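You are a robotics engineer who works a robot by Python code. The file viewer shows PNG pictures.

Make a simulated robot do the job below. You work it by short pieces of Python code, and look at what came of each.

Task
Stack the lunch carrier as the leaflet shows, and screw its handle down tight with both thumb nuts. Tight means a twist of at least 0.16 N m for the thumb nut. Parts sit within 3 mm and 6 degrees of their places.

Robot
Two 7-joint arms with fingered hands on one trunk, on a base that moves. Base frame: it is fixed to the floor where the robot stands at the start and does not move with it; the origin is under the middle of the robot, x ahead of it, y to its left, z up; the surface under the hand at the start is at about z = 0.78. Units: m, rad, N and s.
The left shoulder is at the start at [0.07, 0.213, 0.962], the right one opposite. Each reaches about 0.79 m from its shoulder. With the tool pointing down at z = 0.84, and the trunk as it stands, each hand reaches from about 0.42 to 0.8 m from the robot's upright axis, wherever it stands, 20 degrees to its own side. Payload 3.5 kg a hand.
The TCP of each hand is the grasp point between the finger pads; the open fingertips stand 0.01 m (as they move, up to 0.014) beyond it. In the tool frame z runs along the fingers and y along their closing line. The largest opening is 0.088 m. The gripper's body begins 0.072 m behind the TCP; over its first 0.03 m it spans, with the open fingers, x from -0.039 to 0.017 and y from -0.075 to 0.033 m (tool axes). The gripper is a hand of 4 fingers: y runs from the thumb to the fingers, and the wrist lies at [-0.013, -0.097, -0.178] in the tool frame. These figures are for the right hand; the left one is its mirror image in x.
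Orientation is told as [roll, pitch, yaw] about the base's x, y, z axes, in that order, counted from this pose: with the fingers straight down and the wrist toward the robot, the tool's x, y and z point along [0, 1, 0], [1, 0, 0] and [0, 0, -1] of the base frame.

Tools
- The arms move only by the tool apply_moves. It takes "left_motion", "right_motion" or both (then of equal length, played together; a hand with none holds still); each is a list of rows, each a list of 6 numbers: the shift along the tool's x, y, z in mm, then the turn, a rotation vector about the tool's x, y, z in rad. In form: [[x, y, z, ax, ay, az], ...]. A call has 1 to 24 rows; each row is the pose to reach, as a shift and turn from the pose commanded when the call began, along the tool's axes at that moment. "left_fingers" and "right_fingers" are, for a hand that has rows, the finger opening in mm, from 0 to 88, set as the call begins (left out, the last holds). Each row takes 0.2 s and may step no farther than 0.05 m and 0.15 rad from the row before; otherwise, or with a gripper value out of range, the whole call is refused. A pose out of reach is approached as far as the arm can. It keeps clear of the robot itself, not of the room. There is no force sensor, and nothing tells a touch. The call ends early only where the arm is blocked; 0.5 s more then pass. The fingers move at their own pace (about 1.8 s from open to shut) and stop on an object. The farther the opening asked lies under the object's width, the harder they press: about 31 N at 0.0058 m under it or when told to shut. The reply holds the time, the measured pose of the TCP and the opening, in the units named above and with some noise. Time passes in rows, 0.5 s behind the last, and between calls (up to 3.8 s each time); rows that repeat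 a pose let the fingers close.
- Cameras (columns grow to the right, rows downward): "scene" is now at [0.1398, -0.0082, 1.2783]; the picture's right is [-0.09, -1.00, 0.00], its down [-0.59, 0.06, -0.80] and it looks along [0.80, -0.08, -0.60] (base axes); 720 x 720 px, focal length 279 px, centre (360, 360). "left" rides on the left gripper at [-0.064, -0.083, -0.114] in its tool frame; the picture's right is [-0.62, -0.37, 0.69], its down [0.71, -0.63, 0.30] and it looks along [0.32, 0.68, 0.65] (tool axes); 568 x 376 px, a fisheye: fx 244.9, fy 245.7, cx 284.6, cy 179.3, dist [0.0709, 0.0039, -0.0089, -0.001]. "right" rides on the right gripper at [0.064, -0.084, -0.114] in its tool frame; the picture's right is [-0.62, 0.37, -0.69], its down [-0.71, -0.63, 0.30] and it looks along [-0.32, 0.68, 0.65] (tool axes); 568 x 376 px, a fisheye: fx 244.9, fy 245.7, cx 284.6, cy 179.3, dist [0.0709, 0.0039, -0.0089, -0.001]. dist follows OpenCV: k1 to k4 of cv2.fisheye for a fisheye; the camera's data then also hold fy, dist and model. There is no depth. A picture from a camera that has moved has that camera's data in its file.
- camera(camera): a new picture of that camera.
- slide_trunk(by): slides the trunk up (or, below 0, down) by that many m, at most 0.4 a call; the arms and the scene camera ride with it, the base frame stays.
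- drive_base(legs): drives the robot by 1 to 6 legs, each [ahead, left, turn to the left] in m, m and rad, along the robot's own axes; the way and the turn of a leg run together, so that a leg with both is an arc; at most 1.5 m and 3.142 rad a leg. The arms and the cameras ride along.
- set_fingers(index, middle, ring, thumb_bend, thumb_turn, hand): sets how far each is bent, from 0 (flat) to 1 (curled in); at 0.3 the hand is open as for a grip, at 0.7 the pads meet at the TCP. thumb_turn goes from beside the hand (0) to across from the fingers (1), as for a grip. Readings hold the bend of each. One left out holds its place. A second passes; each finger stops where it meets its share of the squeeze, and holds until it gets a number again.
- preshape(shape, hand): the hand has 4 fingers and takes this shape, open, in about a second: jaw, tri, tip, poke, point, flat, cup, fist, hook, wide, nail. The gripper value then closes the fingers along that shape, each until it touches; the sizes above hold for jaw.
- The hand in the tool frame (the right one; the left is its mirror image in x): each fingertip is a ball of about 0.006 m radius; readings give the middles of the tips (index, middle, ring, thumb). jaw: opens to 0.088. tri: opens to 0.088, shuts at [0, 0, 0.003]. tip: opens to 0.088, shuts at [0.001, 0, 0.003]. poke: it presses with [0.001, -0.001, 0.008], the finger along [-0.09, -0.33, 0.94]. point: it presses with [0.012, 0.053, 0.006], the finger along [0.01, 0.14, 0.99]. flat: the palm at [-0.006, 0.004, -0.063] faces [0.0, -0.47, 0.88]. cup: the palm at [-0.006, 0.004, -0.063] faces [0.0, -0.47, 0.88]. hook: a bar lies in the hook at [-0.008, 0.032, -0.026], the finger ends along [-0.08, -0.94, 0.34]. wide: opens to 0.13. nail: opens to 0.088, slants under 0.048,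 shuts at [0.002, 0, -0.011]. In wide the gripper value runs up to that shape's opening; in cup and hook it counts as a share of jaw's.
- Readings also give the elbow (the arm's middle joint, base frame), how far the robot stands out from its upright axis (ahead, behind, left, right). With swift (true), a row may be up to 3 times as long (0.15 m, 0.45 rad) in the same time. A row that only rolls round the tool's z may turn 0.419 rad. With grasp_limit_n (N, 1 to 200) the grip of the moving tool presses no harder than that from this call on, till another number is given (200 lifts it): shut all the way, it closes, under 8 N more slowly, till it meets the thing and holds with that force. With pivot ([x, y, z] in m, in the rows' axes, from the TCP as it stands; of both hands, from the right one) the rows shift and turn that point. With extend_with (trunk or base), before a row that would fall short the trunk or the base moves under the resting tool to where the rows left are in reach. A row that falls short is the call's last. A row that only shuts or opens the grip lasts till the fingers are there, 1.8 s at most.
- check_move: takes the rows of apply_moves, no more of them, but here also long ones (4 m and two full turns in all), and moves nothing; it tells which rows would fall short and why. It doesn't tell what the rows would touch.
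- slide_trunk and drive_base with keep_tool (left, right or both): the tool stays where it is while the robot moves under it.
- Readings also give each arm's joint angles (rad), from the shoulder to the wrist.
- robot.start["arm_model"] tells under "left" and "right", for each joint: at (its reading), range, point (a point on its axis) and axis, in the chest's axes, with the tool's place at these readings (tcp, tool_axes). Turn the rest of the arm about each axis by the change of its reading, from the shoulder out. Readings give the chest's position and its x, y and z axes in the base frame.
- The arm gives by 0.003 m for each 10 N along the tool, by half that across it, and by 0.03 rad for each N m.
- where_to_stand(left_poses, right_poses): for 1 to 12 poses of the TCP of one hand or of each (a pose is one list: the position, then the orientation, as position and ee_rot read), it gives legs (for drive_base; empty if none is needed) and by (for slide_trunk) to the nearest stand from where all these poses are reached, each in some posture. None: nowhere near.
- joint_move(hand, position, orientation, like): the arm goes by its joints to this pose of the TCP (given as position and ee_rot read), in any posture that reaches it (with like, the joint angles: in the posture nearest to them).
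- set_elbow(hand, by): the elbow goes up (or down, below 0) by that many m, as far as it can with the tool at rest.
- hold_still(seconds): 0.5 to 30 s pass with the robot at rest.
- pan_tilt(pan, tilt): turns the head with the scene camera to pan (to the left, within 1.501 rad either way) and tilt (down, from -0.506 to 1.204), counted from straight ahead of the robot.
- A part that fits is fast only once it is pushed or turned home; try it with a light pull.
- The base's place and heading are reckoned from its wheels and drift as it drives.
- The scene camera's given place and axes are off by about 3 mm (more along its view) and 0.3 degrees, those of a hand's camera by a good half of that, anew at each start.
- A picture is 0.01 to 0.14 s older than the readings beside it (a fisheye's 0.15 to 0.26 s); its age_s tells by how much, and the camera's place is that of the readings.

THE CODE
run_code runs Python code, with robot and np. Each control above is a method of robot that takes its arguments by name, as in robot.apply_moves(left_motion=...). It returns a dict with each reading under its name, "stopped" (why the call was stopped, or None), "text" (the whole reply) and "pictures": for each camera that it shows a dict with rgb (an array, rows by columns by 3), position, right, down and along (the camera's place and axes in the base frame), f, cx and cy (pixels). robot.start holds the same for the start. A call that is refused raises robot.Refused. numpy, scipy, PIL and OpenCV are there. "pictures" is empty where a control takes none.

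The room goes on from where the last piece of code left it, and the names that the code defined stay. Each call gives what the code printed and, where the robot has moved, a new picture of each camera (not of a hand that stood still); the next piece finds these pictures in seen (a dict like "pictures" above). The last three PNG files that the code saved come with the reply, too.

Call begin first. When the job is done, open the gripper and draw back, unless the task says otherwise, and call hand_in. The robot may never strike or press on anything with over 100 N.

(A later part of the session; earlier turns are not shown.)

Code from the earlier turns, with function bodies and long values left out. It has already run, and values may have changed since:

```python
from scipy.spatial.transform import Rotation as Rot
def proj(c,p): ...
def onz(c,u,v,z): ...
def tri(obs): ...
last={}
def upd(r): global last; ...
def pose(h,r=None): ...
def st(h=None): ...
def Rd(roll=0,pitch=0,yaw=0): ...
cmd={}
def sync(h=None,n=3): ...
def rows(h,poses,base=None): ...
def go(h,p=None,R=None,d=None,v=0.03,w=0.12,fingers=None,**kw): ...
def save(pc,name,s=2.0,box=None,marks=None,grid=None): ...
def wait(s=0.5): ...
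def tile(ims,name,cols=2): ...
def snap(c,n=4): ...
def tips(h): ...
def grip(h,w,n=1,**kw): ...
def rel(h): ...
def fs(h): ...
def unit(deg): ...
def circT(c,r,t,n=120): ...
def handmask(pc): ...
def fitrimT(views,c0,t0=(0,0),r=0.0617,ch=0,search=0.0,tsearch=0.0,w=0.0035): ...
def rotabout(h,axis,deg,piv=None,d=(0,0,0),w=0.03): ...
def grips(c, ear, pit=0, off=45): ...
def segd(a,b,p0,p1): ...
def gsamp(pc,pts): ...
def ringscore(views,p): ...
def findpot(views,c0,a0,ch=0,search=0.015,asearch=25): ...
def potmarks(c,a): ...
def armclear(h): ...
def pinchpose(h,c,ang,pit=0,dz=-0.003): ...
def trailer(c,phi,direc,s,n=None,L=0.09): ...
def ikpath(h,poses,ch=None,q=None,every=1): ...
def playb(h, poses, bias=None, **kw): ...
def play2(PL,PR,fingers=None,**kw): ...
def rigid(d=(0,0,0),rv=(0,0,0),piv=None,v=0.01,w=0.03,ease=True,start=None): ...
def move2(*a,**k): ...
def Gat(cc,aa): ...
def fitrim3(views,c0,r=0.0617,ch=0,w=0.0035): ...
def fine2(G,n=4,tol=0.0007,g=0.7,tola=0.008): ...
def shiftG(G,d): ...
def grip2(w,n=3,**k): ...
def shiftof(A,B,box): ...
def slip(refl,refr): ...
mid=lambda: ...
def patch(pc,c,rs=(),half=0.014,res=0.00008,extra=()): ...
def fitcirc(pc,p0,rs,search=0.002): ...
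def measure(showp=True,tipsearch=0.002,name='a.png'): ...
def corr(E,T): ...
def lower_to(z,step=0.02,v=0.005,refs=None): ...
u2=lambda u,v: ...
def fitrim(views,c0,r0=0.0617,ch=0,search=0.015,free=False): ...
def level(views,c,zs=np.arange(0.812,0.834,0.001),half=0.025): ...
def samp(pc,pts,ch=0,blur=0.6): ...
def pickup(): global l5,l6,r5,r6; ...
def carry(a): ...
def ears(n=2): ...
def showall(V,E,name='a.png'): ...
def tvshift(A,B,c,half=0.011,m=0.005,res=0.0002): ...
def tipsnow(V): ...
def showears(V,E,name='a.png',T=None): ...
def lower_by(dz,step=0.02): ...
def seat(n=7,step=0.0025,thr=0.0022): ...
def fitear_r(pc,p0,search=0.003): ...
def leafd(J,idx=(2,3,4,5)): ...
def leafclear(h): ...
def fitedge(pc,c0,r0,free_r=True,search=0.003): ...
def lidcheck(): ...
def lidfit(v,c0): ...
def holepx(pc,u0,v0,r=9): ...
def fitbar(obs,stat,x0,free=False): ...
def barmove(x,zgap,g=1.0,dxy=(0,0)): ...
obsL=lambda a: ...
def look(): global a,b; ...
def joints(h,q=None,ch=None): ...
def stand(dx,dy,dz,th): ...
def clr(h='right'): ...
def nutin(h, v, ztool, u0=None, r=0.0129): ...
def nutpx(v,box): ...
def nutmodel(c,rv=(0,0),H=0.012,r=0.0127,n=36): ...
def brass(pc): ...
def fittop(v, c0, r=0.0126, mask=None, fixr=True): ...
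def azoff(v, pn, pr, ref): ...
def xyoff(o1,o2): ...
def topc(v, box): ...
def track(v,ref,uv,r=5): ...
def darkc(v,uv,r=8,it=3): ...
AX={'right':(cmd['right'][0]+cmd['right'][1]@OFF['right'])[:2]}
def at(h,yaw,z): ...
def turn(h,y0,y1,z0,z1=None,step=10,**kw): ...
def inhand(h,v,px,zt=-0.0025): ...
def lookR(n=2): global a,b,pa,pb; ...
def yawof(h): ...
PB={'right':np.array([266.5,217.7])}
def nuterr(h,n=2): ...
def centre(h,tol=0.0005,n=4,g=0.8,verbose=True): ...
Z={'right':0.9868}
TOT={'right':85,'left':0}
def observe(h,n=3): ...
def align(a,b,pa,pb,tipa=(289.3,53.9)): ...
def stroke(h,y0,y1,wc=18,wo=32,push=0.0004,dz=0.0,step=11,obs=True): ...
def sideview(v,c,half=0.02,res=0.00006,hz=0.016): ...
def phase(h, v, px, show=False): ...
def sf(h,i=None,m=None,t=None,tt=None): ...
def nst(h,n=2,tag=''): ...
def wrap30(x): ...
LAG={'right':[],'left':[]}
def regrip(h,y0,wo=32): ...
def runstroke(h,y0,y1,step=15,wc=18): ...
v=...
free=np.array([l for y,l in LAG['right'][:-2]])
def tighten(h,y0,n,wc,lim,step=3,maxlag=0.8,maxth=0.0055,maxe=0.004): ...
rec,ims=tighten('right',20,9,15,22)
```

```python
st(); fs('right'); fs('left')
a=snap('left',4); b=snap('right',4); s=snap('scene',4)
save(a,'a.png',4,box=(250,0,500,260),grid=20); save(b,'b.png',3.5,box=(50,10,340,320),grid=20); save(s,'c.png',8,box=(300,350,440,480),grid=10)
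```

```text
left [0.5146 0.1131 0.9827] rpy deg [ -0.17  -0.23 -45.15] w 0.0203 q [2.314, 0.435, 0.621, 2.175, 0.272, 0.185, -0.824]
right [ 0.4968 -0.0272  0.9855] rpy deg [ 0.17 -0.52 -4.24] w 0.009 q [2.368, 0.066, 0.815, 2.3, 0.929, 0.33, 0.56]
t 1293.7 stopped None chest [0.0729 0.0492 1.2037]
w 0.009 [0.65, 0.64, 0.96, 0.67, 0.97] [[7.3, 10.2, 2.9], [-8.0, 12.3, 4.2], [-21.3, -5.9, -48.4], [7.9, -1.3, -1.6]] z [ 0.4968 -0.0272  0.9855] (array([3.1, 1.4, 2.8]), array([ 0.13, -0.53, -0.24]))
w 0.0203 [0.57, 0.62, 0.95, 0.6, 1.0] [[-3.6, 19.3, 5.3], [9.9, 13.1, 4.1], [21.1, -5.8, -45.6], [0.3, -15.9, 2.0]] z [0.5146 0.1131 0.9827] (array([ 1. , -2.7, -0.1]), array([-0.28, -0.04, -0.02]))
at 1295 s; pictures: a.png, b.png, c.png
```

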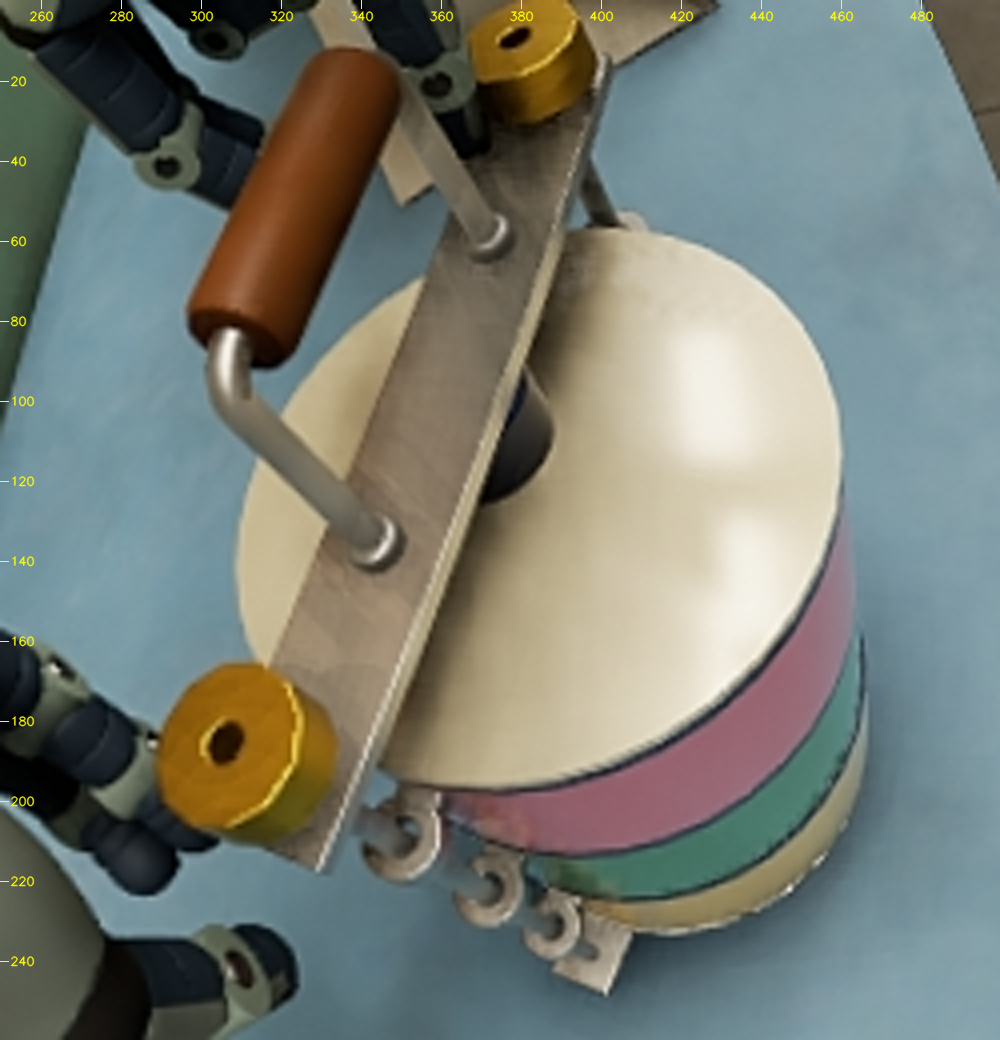

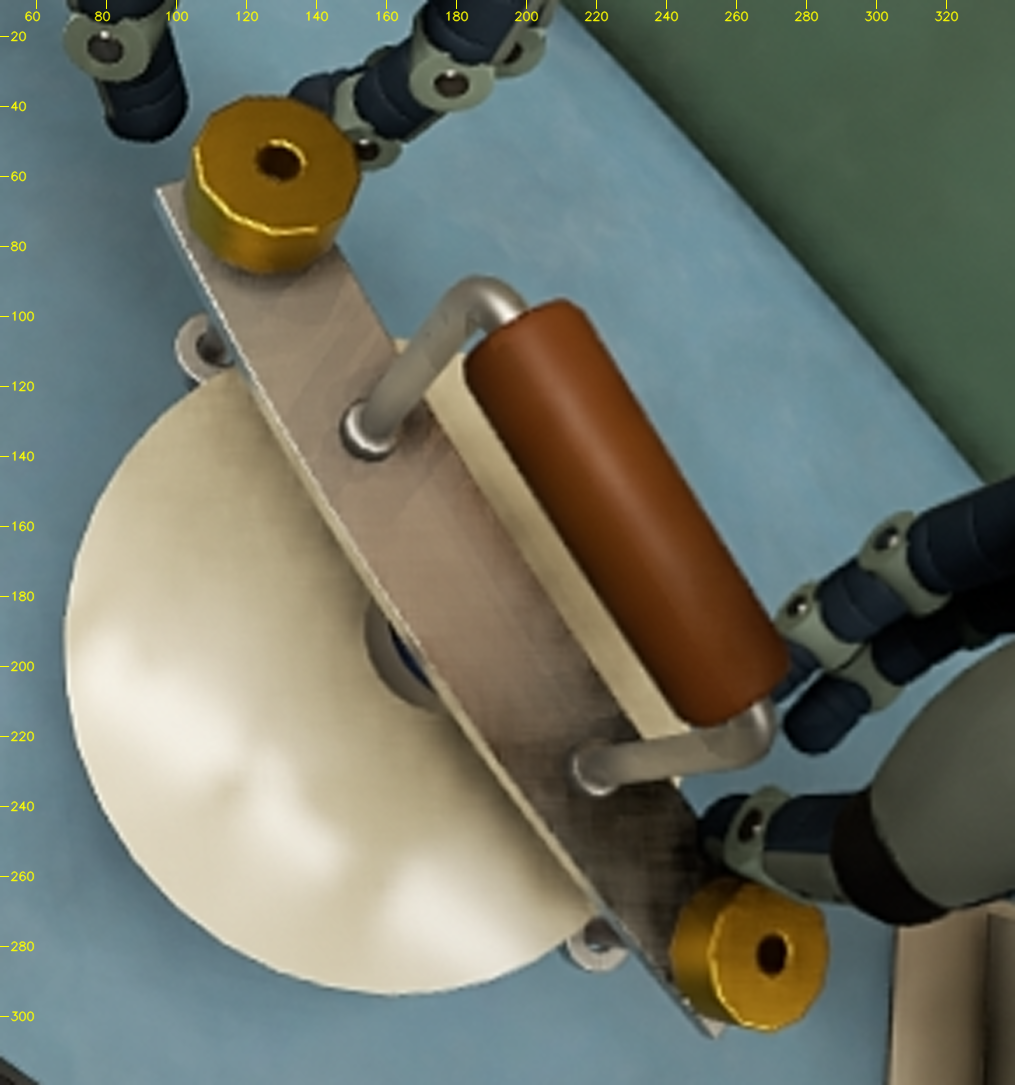

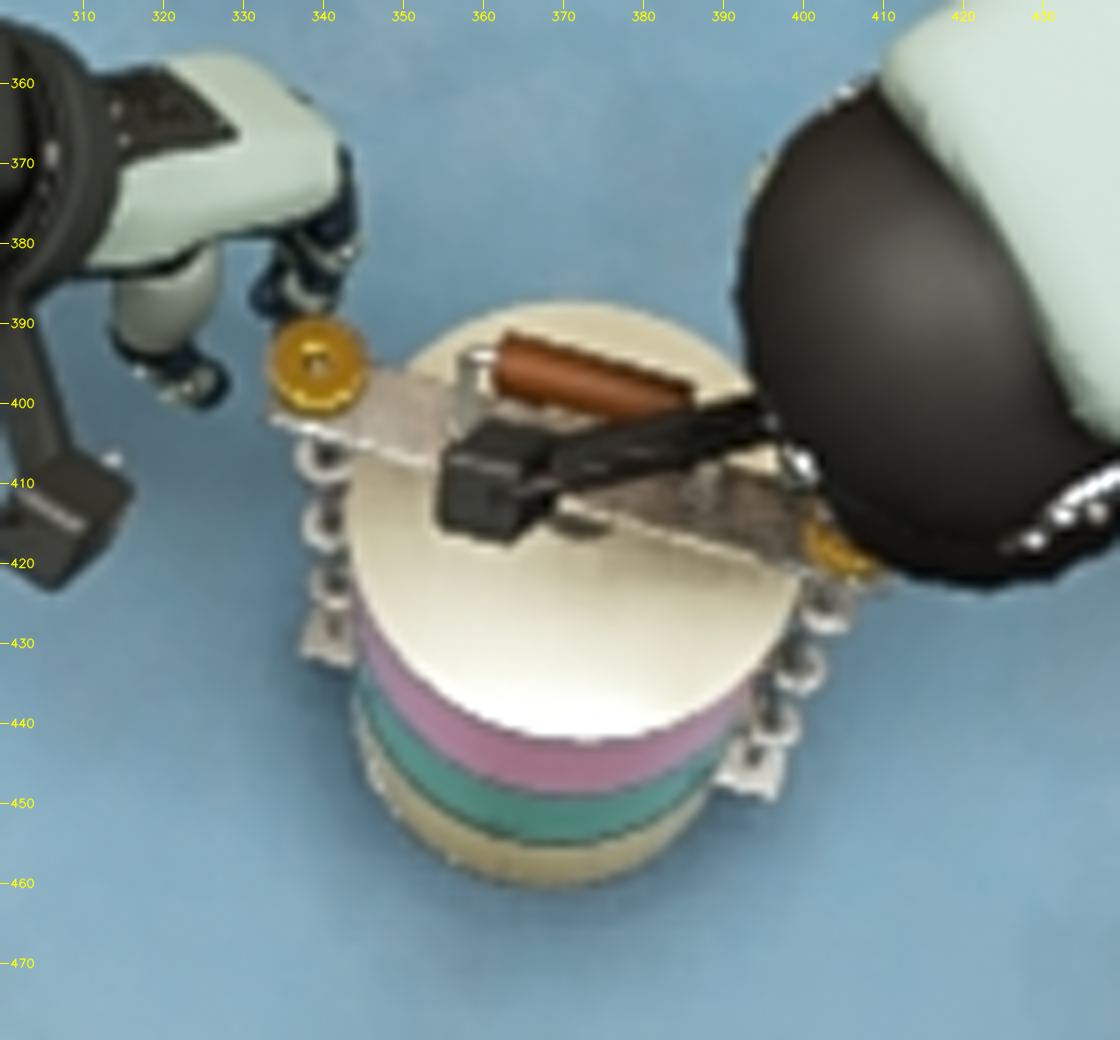

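```python
pts={'nL':[(a,306,185.5),(b,129.8,55.8)],'nR':[(a,378.5,9.3),(b,270.3,282.5)],'fL':[(a,343.3,135),(b,155,132.5)],'fR':[(a,371.8,58.5),(b,219.5,229.8)],
     'earL':[(a,350,210),(b,109.5,109),(s,340.3,406.5)],'baseL':[(a,397.5,238),(s,341.5,428)],'gripL':[(a,307,83),(b,193,100)]}
Q={}
for k,o in pts.items(): Q[k],r=tri(o); print(k,Q[k].round(4),r)
print('baseL on table',onz(a,397.5,238,0.785),onz(s,341.5,428,0.785),'baseR',onz(s,393.7,444.5,0.785))
for h in ('left','right'): print(h,tips(h))
```

```text
nL [0.504  0.0971 0.9918] [[0.5, 0.1], [0.4, -0.4]]
nR [ 0.4614 -0.0445  0.9838] [[0.7, -0.1], [0.4, -0.8]]
fL [0.4918 0.0582 0.9759] [[0.9, 0.0], [0.7, -0.8]]
fR [ 0.4743 -0.0052  0.9723] [[0.6, -0.0], [0.4, -0.7]]
earL [0.5068 0.0978 0.9325] [[1.3, -1.6], [2.2, 0.6], [-1.2, -0.0]]
baseL [0.5259 0.1023 0.7713] [[-1.0, -0.7], [-0.3, 0.6]]
gripL [0.4845 0.0518 1.0238] [[1.3, 0.1], [1.2, -1.3]]
baseL on table [0.5194 0.1045 0.785 ] [0.5213 0.1005 0.785 ] baseR [ 0.4758 -0.0385  0.785 ]
left [[0.5257 0.0968 0.9775]
 [0.5309 0.1107 0.9786]
 [0.5254 0.1323 1.0282]
 [0.5036 0.1245 0.9806]]
right [[ 0.5076 -0.0207  0.9827]
 [ 0.5086 -0.0361  0.9814]
 [ 0.4889 -0.0481  1.0338]
 [ 0.4961 -0.0192  0.9871]]
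at 1295 s; pictures: none, as the robot has not moved
```

```python
wait(0.5); fs('right'); print(tips('right'))
a0=snap('right',2)
grip('left',48,4); 
go('left',d=(0.004,0.006,0.045),v=0.008)
b=snap('right',3); print(shiftof(a0,b,(140,118,172,148)),shiftof(a0,b,(255,268,290,300)))
a=snap('left',3); save(a,'a.png',4,box=(270,20,500,280),grid=20)
```

```text
w 0.012 [0.65, 0.64, 0.95, 0.65, 1.0] [[6.9, 11.8, 2.9], [-6.6, 14.0, 4.1], [-21.5, -6.3, -47.2], [-2.0, -15.3, 2.5]] z [ 0.4944 -0.0279  0.984 ] (array([0.7, 0.6, 1.3]), array([-0.2 , -0.33, -0.35]))
[[ 0.5067 -0.022   0.9812]
 [ 0.5079 -0.0356  0.98  ]
 [ 0.4862 -0.0487  1.0312]
 [ 0.479  -0.0288  0.9814]]
([-1.25, -4.5], 0.34) ([0.5, -3.25], 0.88)
at 1299 s; pictures: scene, left, a.png
```

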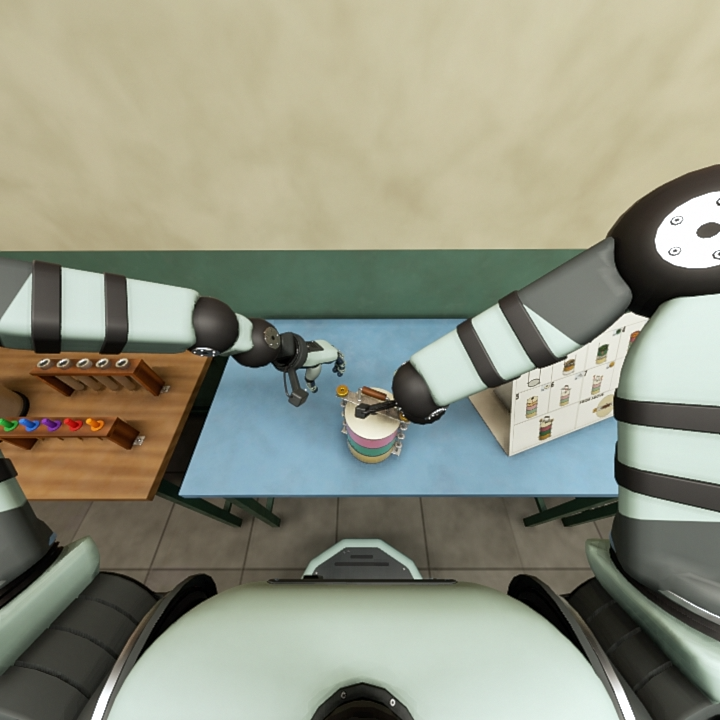

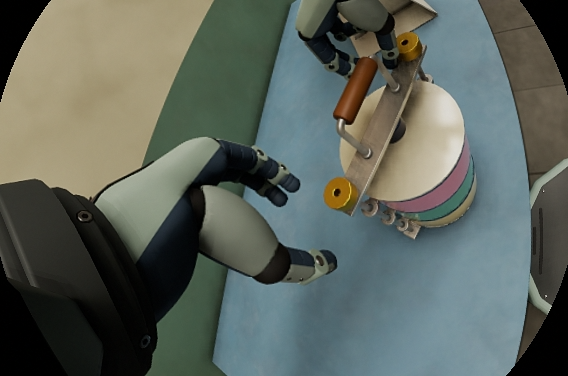

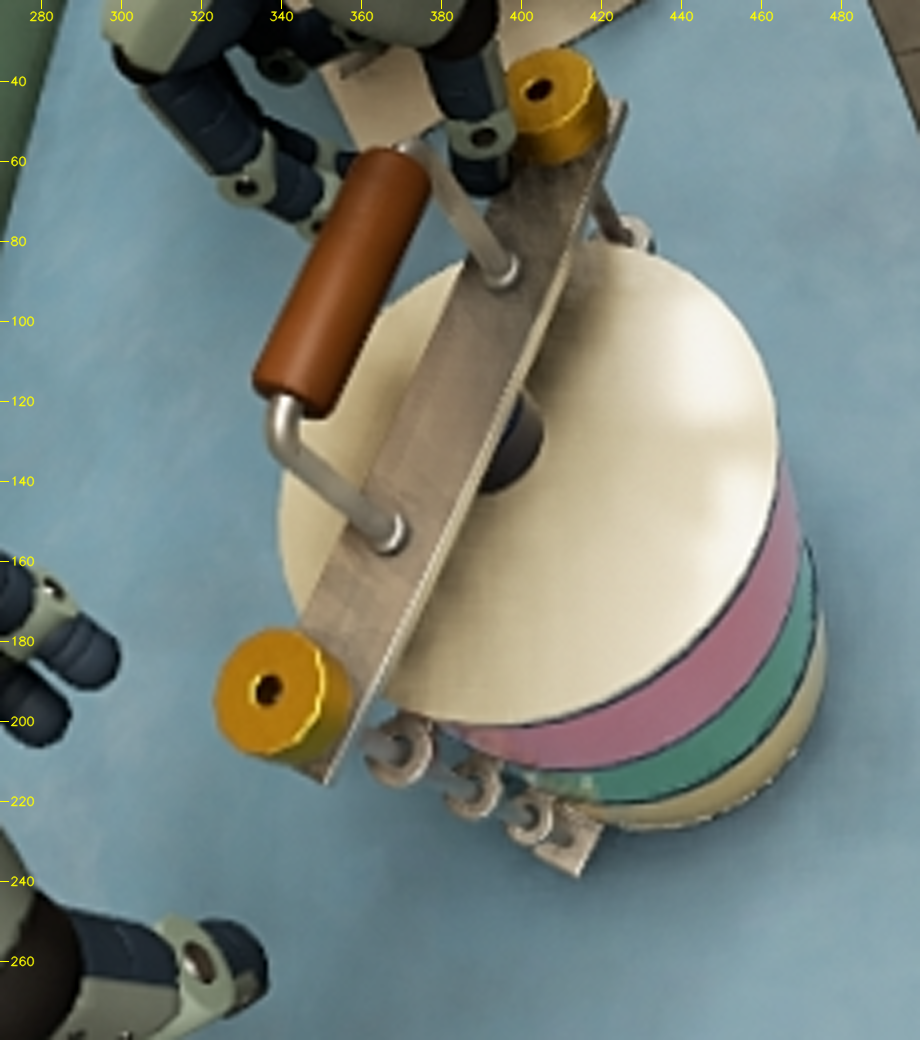

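```python
def nutsL(a,b,pa,pb):
    pa=darkc(a,pa,6); pb=darkc(b,pb,7); return tri([(a,*pa),(b,*pb)])[0].round(4),pa,pb
s=snap('scene',3)
ims=[save(b,None,2.2,box=(50,10,340,320),grid=20)]
print('baseL',onz(a,411,230,0.785))
track_=[]
pa=np.array([336.5,192.]); 
for i in range(7):
    go('right',d=(0.003*np.cos(np.radians(5)),0.003*np.sin(np.radians(5)),0),v=0.0015)
    a=snap('left',1); 
    pa=darkc(a,pa,6); print(i,pa,onz(a,*pa,0.9875).round(4),rel('right')[0])
a=snap('left',3); b=snap('right',3)
ims+=[save(b,None,2.2,box=(50,10,340,320),grid=20)]
tile(ims,'b.png'); save(a,'a.png',4,box=(270,20,500,280),grid=20)
```

```text
baseL [0.5197 0.0934 0.785 ]
0 [337.37 192.39] [0.5186 0.0934 0.9875] [-2.5 -1.1 -0.2]
1 [337.39 192.65] [0.5186 0.0937 0.9875] [-1.1  0.1  0.1]
2 [337.43 192.65] [0.5186 0.0937 0.9875] [-1.6 -2.   1.2]
3 [337.44 192.53] [0.5185 0.0937 0.9875] [-1.1 -0.7 -1.3]
4 [337.4  192.75] [0.5185 0.0939 0.9875] [-0.6 -0.9 -0.2]
5 [337.43 192.56] [0.5185 0.0937 0.9875] [-1.7  0.3  0.8]
6 [337.44 192.53] [0.5185 0.0936 0.9875] [-1.   0.9 -0. ]
at 1305 s; pictures: scene, right, b.png, a.png
```

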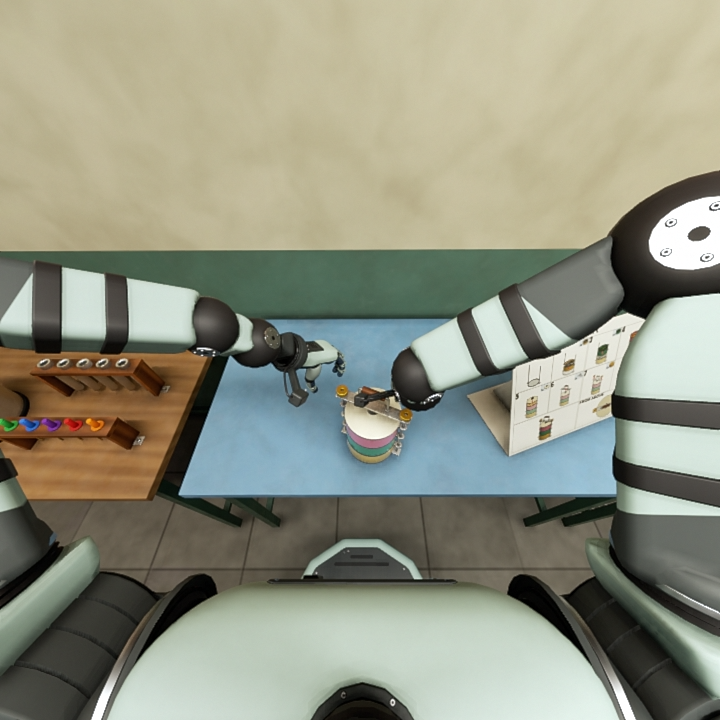

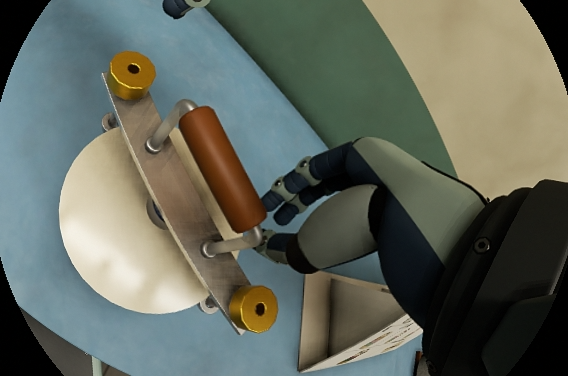

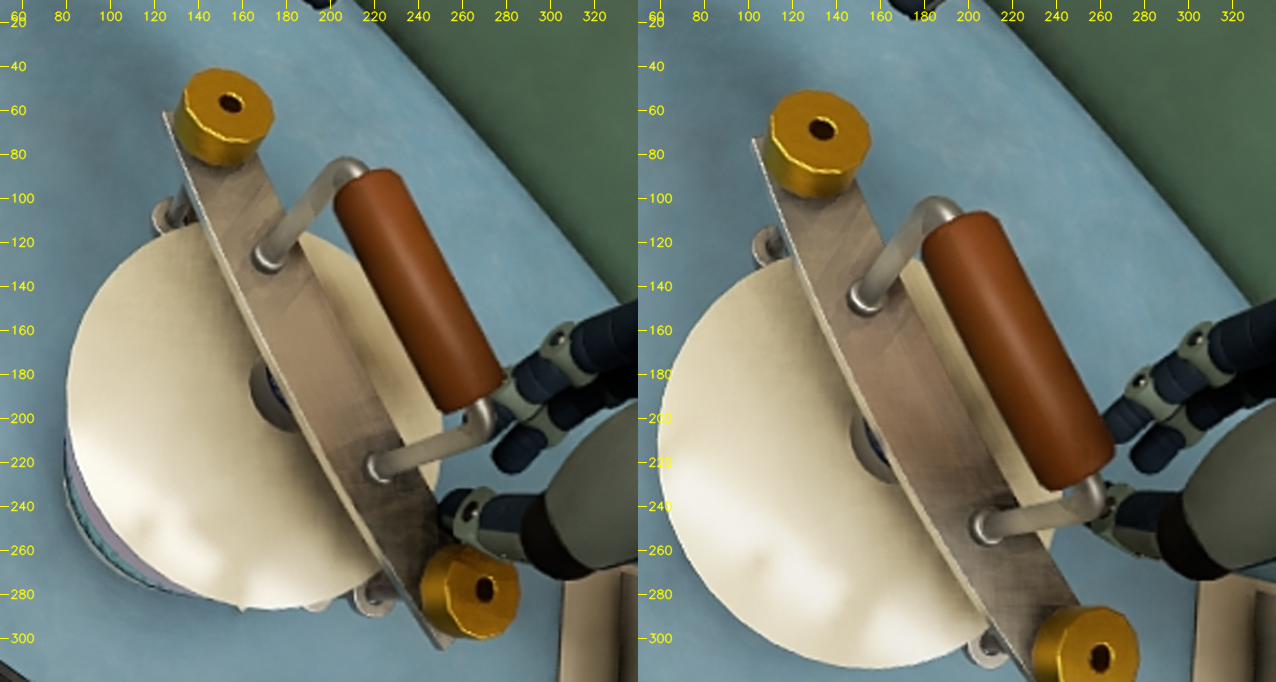

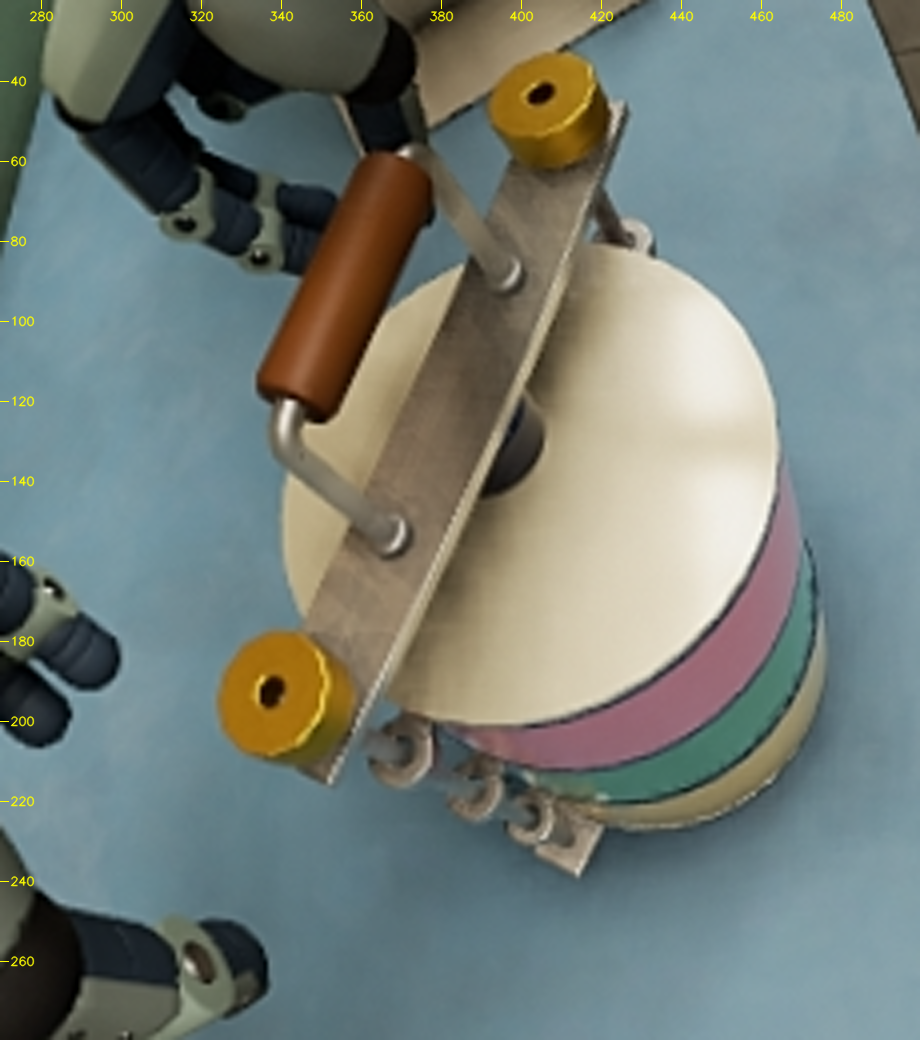

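```python
go('right',d=(0.015,-0.008,0),v=0.005)
go('right',d=(0,0,0.07),v=0.012,fingers=40)
go('left',d=(0,0,0.03))
upd(robot.drive_base(legs=[[-0.04,0,0]],keep_tool='both')); sync(n=2)
go('right',(0.48,-0.08,1.05),Rd(0,0,15),v=0.015); wait(0.5)
st()
a=snap('left',4); b=snap('right',4)
tile([save(a,None,3,box=(270,30,500,280),grid=20),save(b,None,3,box=(70,30,300,280),grid=20)],'a.png')
```

```text
left [0.5178 0.1204 1.0568] rpy deg [  0.     0.11 -45.09] w 0.0475 q [2.464, 0.438, 0.644, 2.0, 0.316, -0.12, -0.801]
right [ 0.4813 -0.0788  1.0493] rpy deg [ 0.11 -0.17 14.95] w 0.0402 q [2.557, 0.518, 0.698, 2.29, 0.684, 0.176, -0.239]
t 1313.8 stopped None chest [0.0307 0.0477 1.2007]
at 1314 s; pictures: scene, right, left, a.png
```

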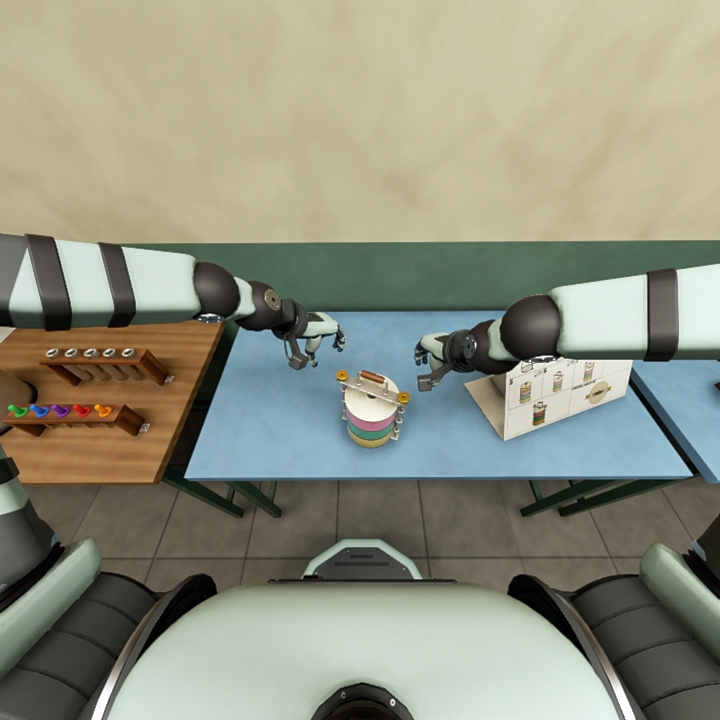

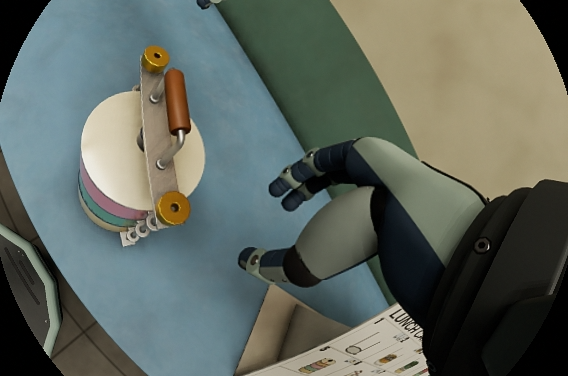

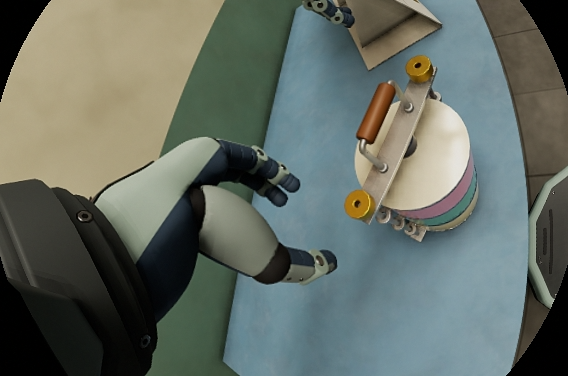

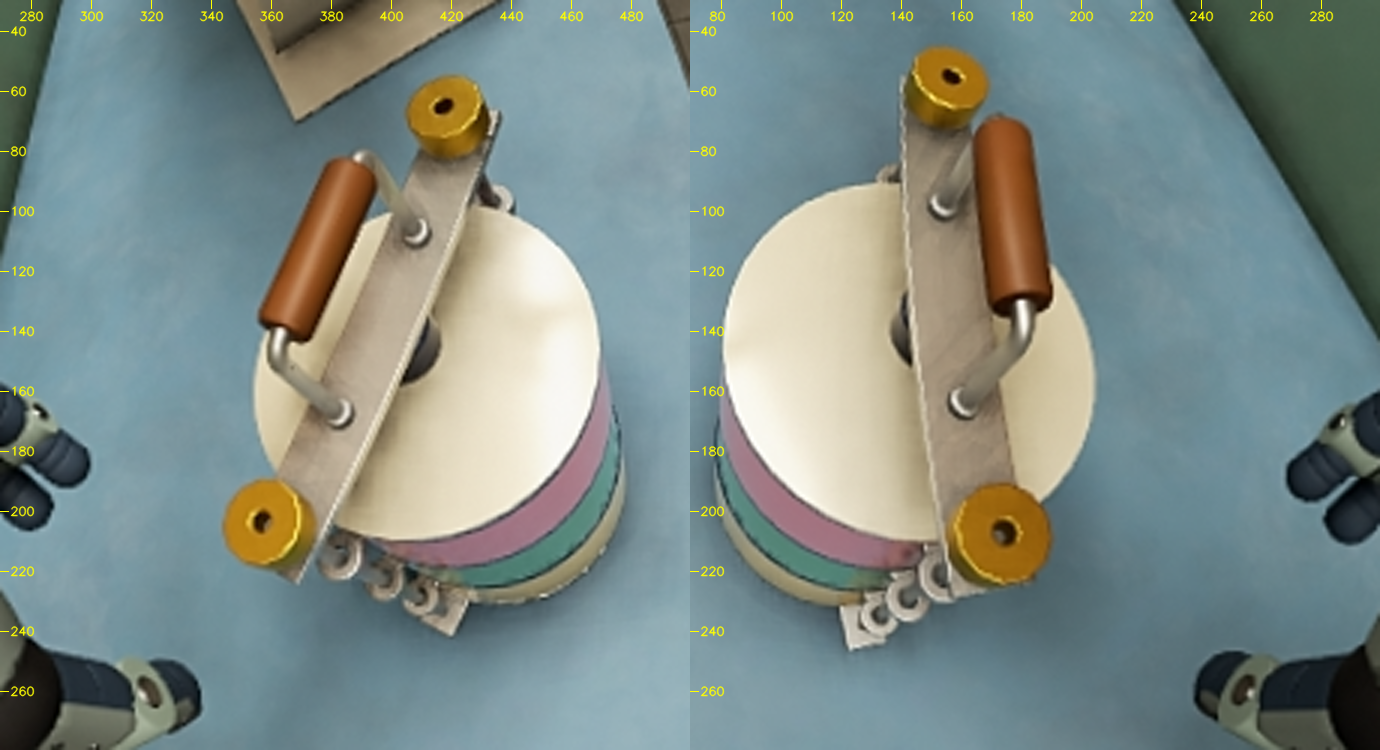

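```python
NL,r1=tri([(a,*darkc(a,(357,203.3),6)),(b,*darkc(b,(156.5,55),5))]); NR,r2=tri([(a,*darkc(a,(417.3,64.7),5)),(b,174.2,207.3)]); print(NL,r1,NR,r2)
u=(NL-NR)[:2]; print(np.linalg.norm(u)); u/=np.linalg.norm(u); HD=np.degrees(np.arctan2(u[1],u[0]))-90; print(HD,(NL+NR)/2)
AX['left']=NL[:2]+[0.0005,0.001]; AX['right']=NR[:2]+[0.001,0]
Z['left']=0.9828; Z['right']=0.9828
for h,y,p0 in (('left',HD-36,(296,218.3)),('right',HD+36,(274.5,221))):
    go(h,np.r_[AX[h],1.04],Rd(0,0,y),fingers=42,v=0.015)
    go(h,np.r_[AX[h],0.998],v=0.012)
    v=snap(h,2); px=darkc(v,proj(v,np.r_[AX[h],0.986]).ravel(),8); P=onz(v,*px,0.9865 if h=='left' else 0.9845); d=(P-pose(h)[0])[:2]; print(h,px,(d*1000).round(1))
    assert np.linalg.norm(d)<0.006
    AX[h]=AX[h]+0.7*d
    go(h,np.r_[AX[h],0.996]); go(h,np.r_[AX[h],Z[h]],v=0.008); PB[h]=np.array(p0,float)
    regrip(h,y,wo=34); nst(h,4)
st()
```

```text
[0.519  0.0933 0.9842] [[0.4, 0.1], [0.4, -0.1]] [ 0.4597 -0.0398  0.9851] [[0.3, 0.0], [0.4, -0.1]]
0.14574105432133572
-24.00539716282168 [0.4893 0.0267 0.9847]
left [313.48 219.37] [-2.7 -0.8]
 l yaw -60.0 e [0.2 0.9] ph 5.5 world 5.5 (a0.08 n134) lag -0.10 rel [0.4 0.1 1. ] w 0.0345 [0.55, 0.54, 0.95, 0.54, 1.0] x [-6.8, 7.5, -0.9]
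right [260.64 226.77] [ 1.4 -2.2]
 r yaw 12.0 e [ 0.1 -0.2] ph 10.0 world 22.0 (a0.14 n139) lag -0.08 rel [1.5 1.6 0.5] w 0.0338 [0.54, 0.54, 0.95, 0.54, 1.0] x [7.2, -6.1, 0.0]
left [0.5196 0.0936 0.9833] rpy deg [ -0.17  -0.23 -60.1 ] w 0.0345 q [2.231, 0.368, 0.609, 1.892, 0.136, -0.122, -1.079]
right [ 0.4606 -0.0404  0.9833] rpy deg [ 0.17  0.   11.92] w 0.0338 q [2.365, 0.286, 0.728, 2.325, 0.707, 0.415, 0.038]
t 1328.1 stopped None chest [0.0311 0.0474 1.2022]
at 1328 s; pictures: scene, right, left
```

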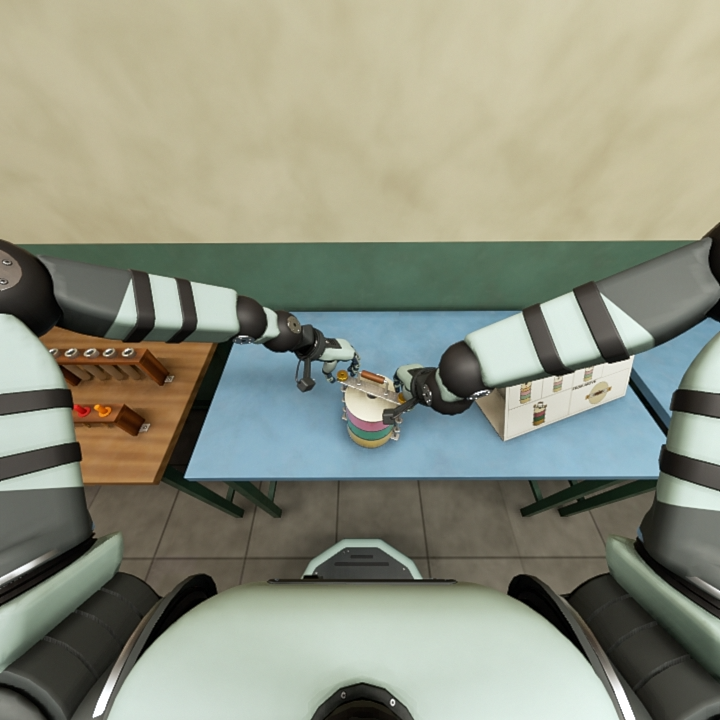

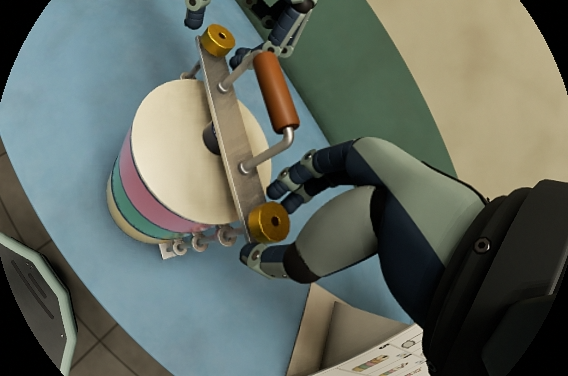

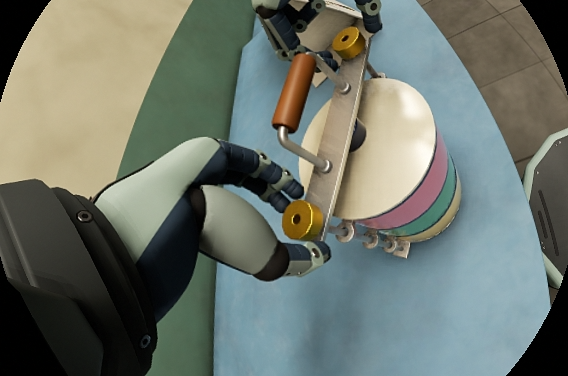

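```python
grip('left',19,4,grasp_limit_n=10); grip('right',19,4,grasp_limit_n=10)
eL,*_=nst('left'); eR,*_=nst('right')
def spin(deg,n):
    C=(cmd['left'][0]+cmd['right'][0])/2; a={}
    fin={}
    for h in ('left','right'):
        p0,R0=cmd[h]; ps=[]
        for i in range(1,n+1):
            Qm=Rot.from_euler('z',deg*i/n,degrees=True).as_matrix(); ps.append((C+Qm@(p0-C),Qm@R0))
        a[h+'_motion']=rows(h,ps); fin[h]=ps[-1]
    r=upd(robot.apply_moves(**a)); assert not r['stopped'],r['stopped']
    for h in fin: cmd[h]=fin[h]; AX[h]=fin[h][0][:2].copy()
for k in range(4):
    spin(6.2,5); e1,*_=nst('left'); e2,*_=nst('right')
    if np.linalg.norm(e1-eL)>0.003 or np.linalg.norm(e2-eR)>0.003: print('grip shifts'); break
```

```text
 l yaw -60.0 e [-0.  -0.5] ph 7.6 world 7.6 (a0.13 n107) lag -0.10 rel [1.5 2.2 0.4] w 0.0207 [0.61, 0.62, 1.0, 0.6, 1.0] x [-7.1, 7.3, -0.2]
 r yaw 12.0 e [-0.1  0.5] ph 8.9 world 20.9 (a0.09 n100) lag -0.08 rel [1.5 1.7 0.2] w 0.0214 [0.61, 0.62, 0.99, 0.6, 1.0] x [8.1, -6.9, 1.4]
 l yaw -53.8 e [0.5 0.7] ph 5.8 world 12.0 (a0.12 n108) lag -0.28 rel [2.7 0.5 0.2] w 0.0204 [0.61, 0.61, 1.0, 0.61, 1.0] x [-7.1, 7.7, 1.4]
 r yaw 18.2 e [ 0.9 -0. ] ph 8.1 world 26.3 (a0.09 n102) lag -0.26 rel [-0.5  0.6 -1.1] w 0.0217 [0.62, 0.63, 1.0, 0.59, 1.0] x [8.2, -6.9, 2.4]
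 l yaw -47.6 e [-0.2  0.3] ph 6.5 world 18.9 (a0.13 n107) lag -0.35 rel [ 1.6  0.7 -0.3] w 0.0206 [0.61, 0.61, 1.0, 0.61, 1.0] x [-7.9, 7.7, -0.5]
 r yaw 24.4 e [1.  0.1] ph 9.9 world 4.3 (a0.09 n105) lag 0.07 rel [ 0.1  0.5 -0.2] w 0.021 [0.61, 0.62, 1.0, 0.6, 1.0] x [8.2, -6.5, 0.2]
 l yaw -41.4 e [0.  0.5] ph 6.2 world 24.8 (a0.13 n107) lag -0.08 rel [ 3.   0.4 -0.2] w 0.0206 [0.6, 0.61, 1.0, 0.6, 1.0] x [-7.1, 7.7, -0.5]
 r yaw 30.6 e [ 1.6 -0. ] ph 9.1 world 9.7 (a0.12 n107) lag -0.40 rel [ 0.8 -1.3  0.9] w 0.021 [0.61, 0.62, 1.0, 0.59, 1.0] x [8.0, -6.5, 0.2]
 l yaw -35.2 e [-0.2  0.6] ph 5.7 world 0.5 (a0.13 n106) lag -0.03 rel [3.  0.9 0.6] w 0.0198 [0.6, 0.61, 1.0, 0.61, 1.0] x [-8.2, 7.7, -0.5]
 r yaw 36.8 e [ 2.4 -0.2] ph 8.2 world 15.0 (a0.14 n106) lag -0.35 rel [ 0.3 -0.5  1. ] w 0.0197 [0.61, 0.63, 1.0, 0.6, 1.0] x [8.0, -7.8, 0.7]
at 1338 s; pictures: scene, right, left
```

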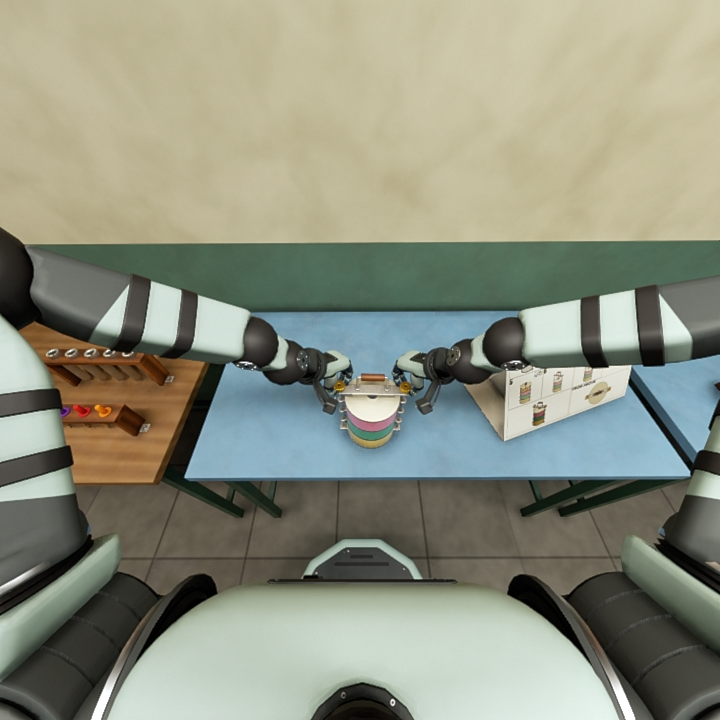

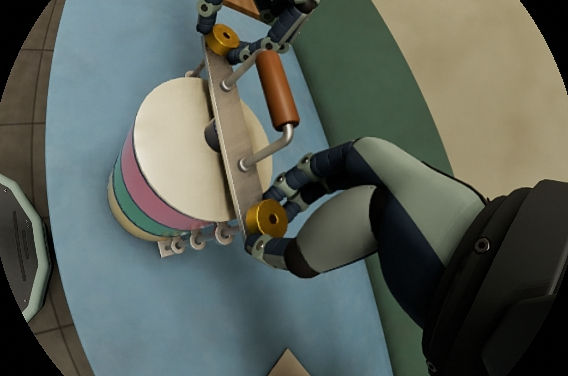

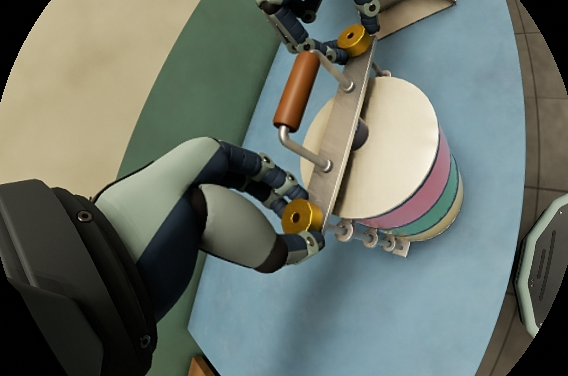

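```python
regrip('right',37); grip('right',27,2,grasp_limit_n=18); nst('right')
sf('right',0.60,0.60,0.595); sf('right',0.625,0.625,0.615); nst('right')
regrip('left',4); base=[]
y=4
for k in range(8):
    turn('left',y,y-3,Z['left'],step=3); y-=3; e,ph,lag,v=nst('left',2,'free '); base.append((lag,(ph+y)%30,*e))
base=np.array(base); print(base[:,0].mean(),base[:,0].std(),base[:,2:].mean(0)*1000)
print(np.linalg.norm(snap('right',1)['position']-snap('left',1)['position']))
```

```text
r yaw 37.0 e [ 0.4 -0.4] ph 5.4 world 12.4 (a0.10 n106) lag 0.07 rel [1.6 1.1 0.5] w 0.0278 [0.58, 0.58, 0.95, 0.57, 1.0] x [6.8, -7.5, -0.4]
 r yaw 37.0 e [ 0.5 -0.6] ph 8.4 world 15.4 (a0.12 n97) lag 0.07 rel [1.2 0.8 0.6] w 0.0185 [0.6, 0.62, 0.95, 0.61, 1.0] x [4.9, -9.8, -0.2]
free  l yaw 1.0 e [1.4 1.8] ph 27.3 world 28.3 (a0.11 n116) lag 0.03 rel [0.8 1.2 1.4] w 0.0327 [0.56, 0.55, 0.95, 0.55, 1.0] x [-7.3, 6.7, 0.3]
free  l yaw -2.0 e [1.  1.3] ph 0.6 world 28.6 (a0.12 n116) lag 0.05 rel [ 0.7  0.4 -0.6] w 0.0327 [0.56, 0.55, 0.95, 0.55, 1.0] x [-7.3, 6.7, 0.3]
free  l yaw -5.0 e [1.  0.9] ph 3.0 world 28.0 (a0.12 n118) lag 0.02 rel [ 1.1  0.6 -0.9] w 0.0327 [0.56, 0.55, 0.95, 0.55, 1.0] x [-7.3, 6.7, 0.3]
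free  l yaw -8.0 e [1.6 0.8] ph 6.1 world 28.1 (a0.07 n120) lag 0.09 rel [ 0.9  0.5 -0.5] w 0.0327 [0.56, 0.55, 0.95, 0.55, 1.0] x [-7.3, 6.7, 0.3]
free  l yaw -11.0 e [0.7 0.8] ph 9.9 world 28.9 (a0.09 n121) lag 0.06 rel [ 1.   0.7 -1. ] w 0.0327 [0.56, 0.55, 0.95, 0.55, 1.0] x [-7.3, 6.7, 0.3]
free  l yaw -14.0 e [0.3 0.7] ph 15.0 world 1.0 (a0.08 n125) lag -0.15 rel [ 1.7  1.6 -0.4] w 0.0327 [0.56, 0.55, 0.95, 0.55, 1.0] x [-7.3, 6.7, 0.3]
free  l yaw -17.0 e [ 0.7 -0.2] ph 17.3 world 0.3 (a0.11 n122) lag 0.10 rel [1.1 0.5 0. ] w 0.0327 [0.56, 0.55, 0.95, 0.55, 1.0] x [-7.3, 6.7, 0.3]
free  l yaw -20.0 e [0.5 0.9] ph 18.8 world 28.8 (a0.10 n125) lag 0.00 rel [1.4 1.1 0. ] w 0.0327 [0.56, 0.55, 0.95, 0.55, 1.0] x [-7.3, 6.7, 0.3]
0.025 0.07331439149307589 [0.8947 0.882 ]
0.1177164095010493
at 1352 s; pictures: scene, left
```

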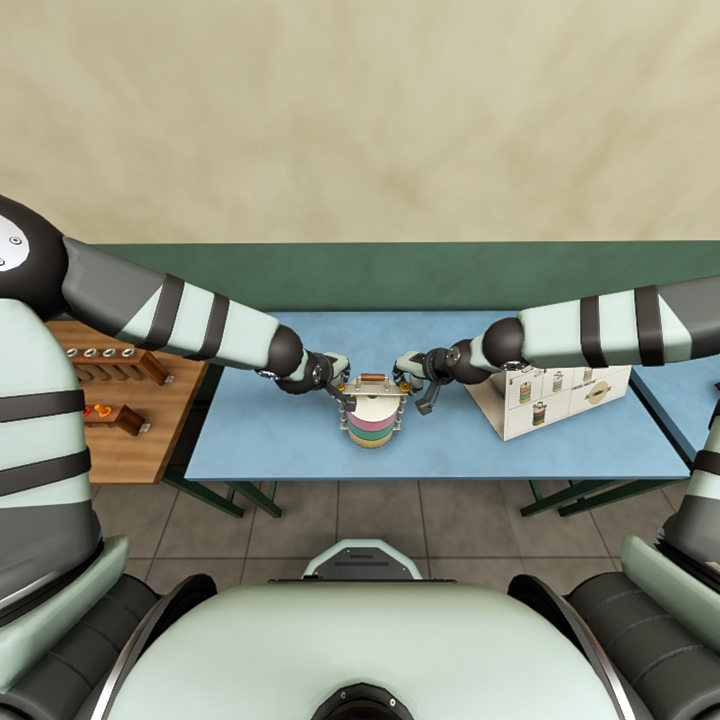

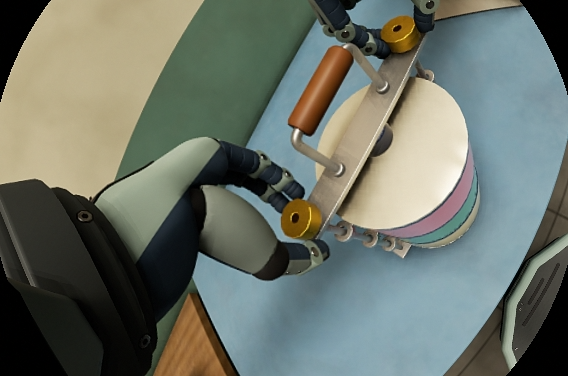

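```python
AX['left']=AX['left']+Rd(0,0,-10)[:2,:2]@base[:,2:].mean(0)*0.8
def tighten(h,y0,n,wc,lim,step=2.5,maxlag=0.55,maxwind=14,maxth=0.0036,maxe=0.0025):
    regrip(h,y0); _,pho,_,_=nst(h,4,'open ')
    grip(h,wc,5,grasp_limit_n=lim)
    e0,ph0,lag,v=nst(h,2,'shut '); y=y0; thx0=last[h+'_fingertips'][3][0]; rec=[]; ims=[v]; wind=0
    try:
        for k in range(n):
            turn(h,y,y-step,Z[h],step=step); y-=step
            e,ph,lag,v=nst(h,2,'%4.1f '%(y0-y)); wind+=wrap30(ph-ph0); ph0=ph; rec.append((y,wind,lag,(y0-y)-wind)); ims.append(v)
            if len(rec)>=2 and np.mean([r[2] for r in rec[-2:]])>maxlag: print('enough twist'); break
            if wind>maxwind: print('wound up'); break
            if np.linalg.norm(e-e0)>maxe or abs(last[h+'_fingertips'][3][0]-thx0)>maxth: print('grip gives'); break
    finally:
        back=float(np.clip(wind*0.6,0,7)); turn(h,y,y+back,Z[h],step=3); grip(h,32,3)
    turn(h,yawof(h),y0,Z[h],step=10); _,ph1,_,_=nst(h,4,'after'); print('nut turned on by %.1f deg'%wrap30(pho-ph1)); print(np.round(rec,2))
    return rec,ims
rec,ims=tighten('left',4,10,15,22)
nst('right'); tile([save(v,None,3.3,box=(245,170,345,270)) for v in ims],'a.png',4)
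```

```text
open  l yaw 4.0 e [-0.4  0.5] ph 27.9 world 1.9 (a0.07 n115) lag 0.13 rel [ 1.8  0.6 -0.5] w 0.0327 [0.56, 0.55, 0.95, 0.55, 1.0] x [-7.3, 6.7, 0.3]
shut  l yaw 4.0 e [-1.2  0.1] ph 27.2 world 1.2 (a0.09 n96) lag 0.13 rel [ 1.5  2.6 -0.2] w 0.019 [0.61, 0.63, 1.0, 0.6, 1.0] x [-7.9, 6.7, -1.1]
 2.5  l yaw 1.5 e [-1.1 -0.3] ph 29.6 world 1.1 (a0.12 n95) lag 0.28 rel [1.8 2.3 0. ] w 0.0172 [0.61, 0.64, 1.0, 0.6, 1.0] x [-8.2, 8.1, -1.1]
 5.0  l yaw -1.0 e [-1.  -0.5] ph 1.7 world 0.7 (a0.09 n95) lag 0.14 rel [ 1.9  2.2 -0.1] w 0.018 [0.61, 0.64, 1.0, 0.6, 1.0] x [-7.5, 6.3, -1.1]
 7.5  l yaw -3.5 e [-1.3 -0.2] ph 3.2 world 29.7 (a0.10 n96) lag 0.29 rel [ 2.1  2.6 -0.4] w 0.0186 [0.61, 0.64, 1.0, 0.6, 1.0] x [-7.0, 7.2, -1.1]
10.0  l yaw -6.0 e [-1.9 -0.3] ph 6.4 world 0.4 (a0.11 n99) lag 0.16 rel [1.2 1.7 0.1] w 0.0183 [0.61, 0.64, 1.0, 0.6, 1.0] x [-7.0, 7.2, -1.1]
12.5  l yaw -8.5 e [-2.  -0.2] ph 7.7 world 29.2 (a0.12 n100) lag 0.25 rel [2.1 2.4 0.1] w 0.0178 [0.61, 0.64, 1.0, 0.6, 1.0] x [-8.2, 7.2, -1.1]
15.0  l yaw -11.0 e [-2.4 -0.1] ph 11.1 world 0.1 (a0.14 n101) lag 0.74 rel [2.  2.1 0. ] w 0.0183 [0.61, 0.65, 1.0, 0.6, 1.0] x [-8.2, 7.6, -1.1]
17.5  l yaw -13.5 e [-2.3  0.2] ph 12.5 world 29.0 (a0.13 n102) lag 0.49 rel [2.2 2.5 0.1] w 0.0184 [0.6, 0.65, 1.0, 0.6, 1.0] x [-5.8, 7.6, -2.1]
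enough twist
after l yaw 4.0 e [-0.5  0. ] ph 29.2 world 3.2 (a0.10 n114) lag 0.18 rel [ 1.9 -0.9  1.2] w 0.033 [0.55, 0.55, 0.95, 0.54, 1.0] x [-8.0, 6.5, 0.0]
nut turned on by -1.3 deg
[[  1.5    2.4    0.28   0.1 ]
 [ -1.     4.5    0.14   0.5 ]
 [ -3.5    6.     0.29   1.5 ]
 [ -6.     9.2    0.16   0.8 ]
 [ -8.5   10.5    0.25   2.  ]
 [-11.    13.9    0.74   1.1 ]
 [-13.5   15.3    0.49   2.2 ]]
 r yaw 37.0 e [ 0.4 -0. ] ph 8.2 world 15.2 (a0.10 n104) lag 0.07 rel [ 0.6 -0.7  0.4] w 0.0185 [0.6, 0.62, 0.95, 0.6, 1.0] x [4.9, -9.8, -0.2]
at 1363 s; pictures: scene, left, a.png
```

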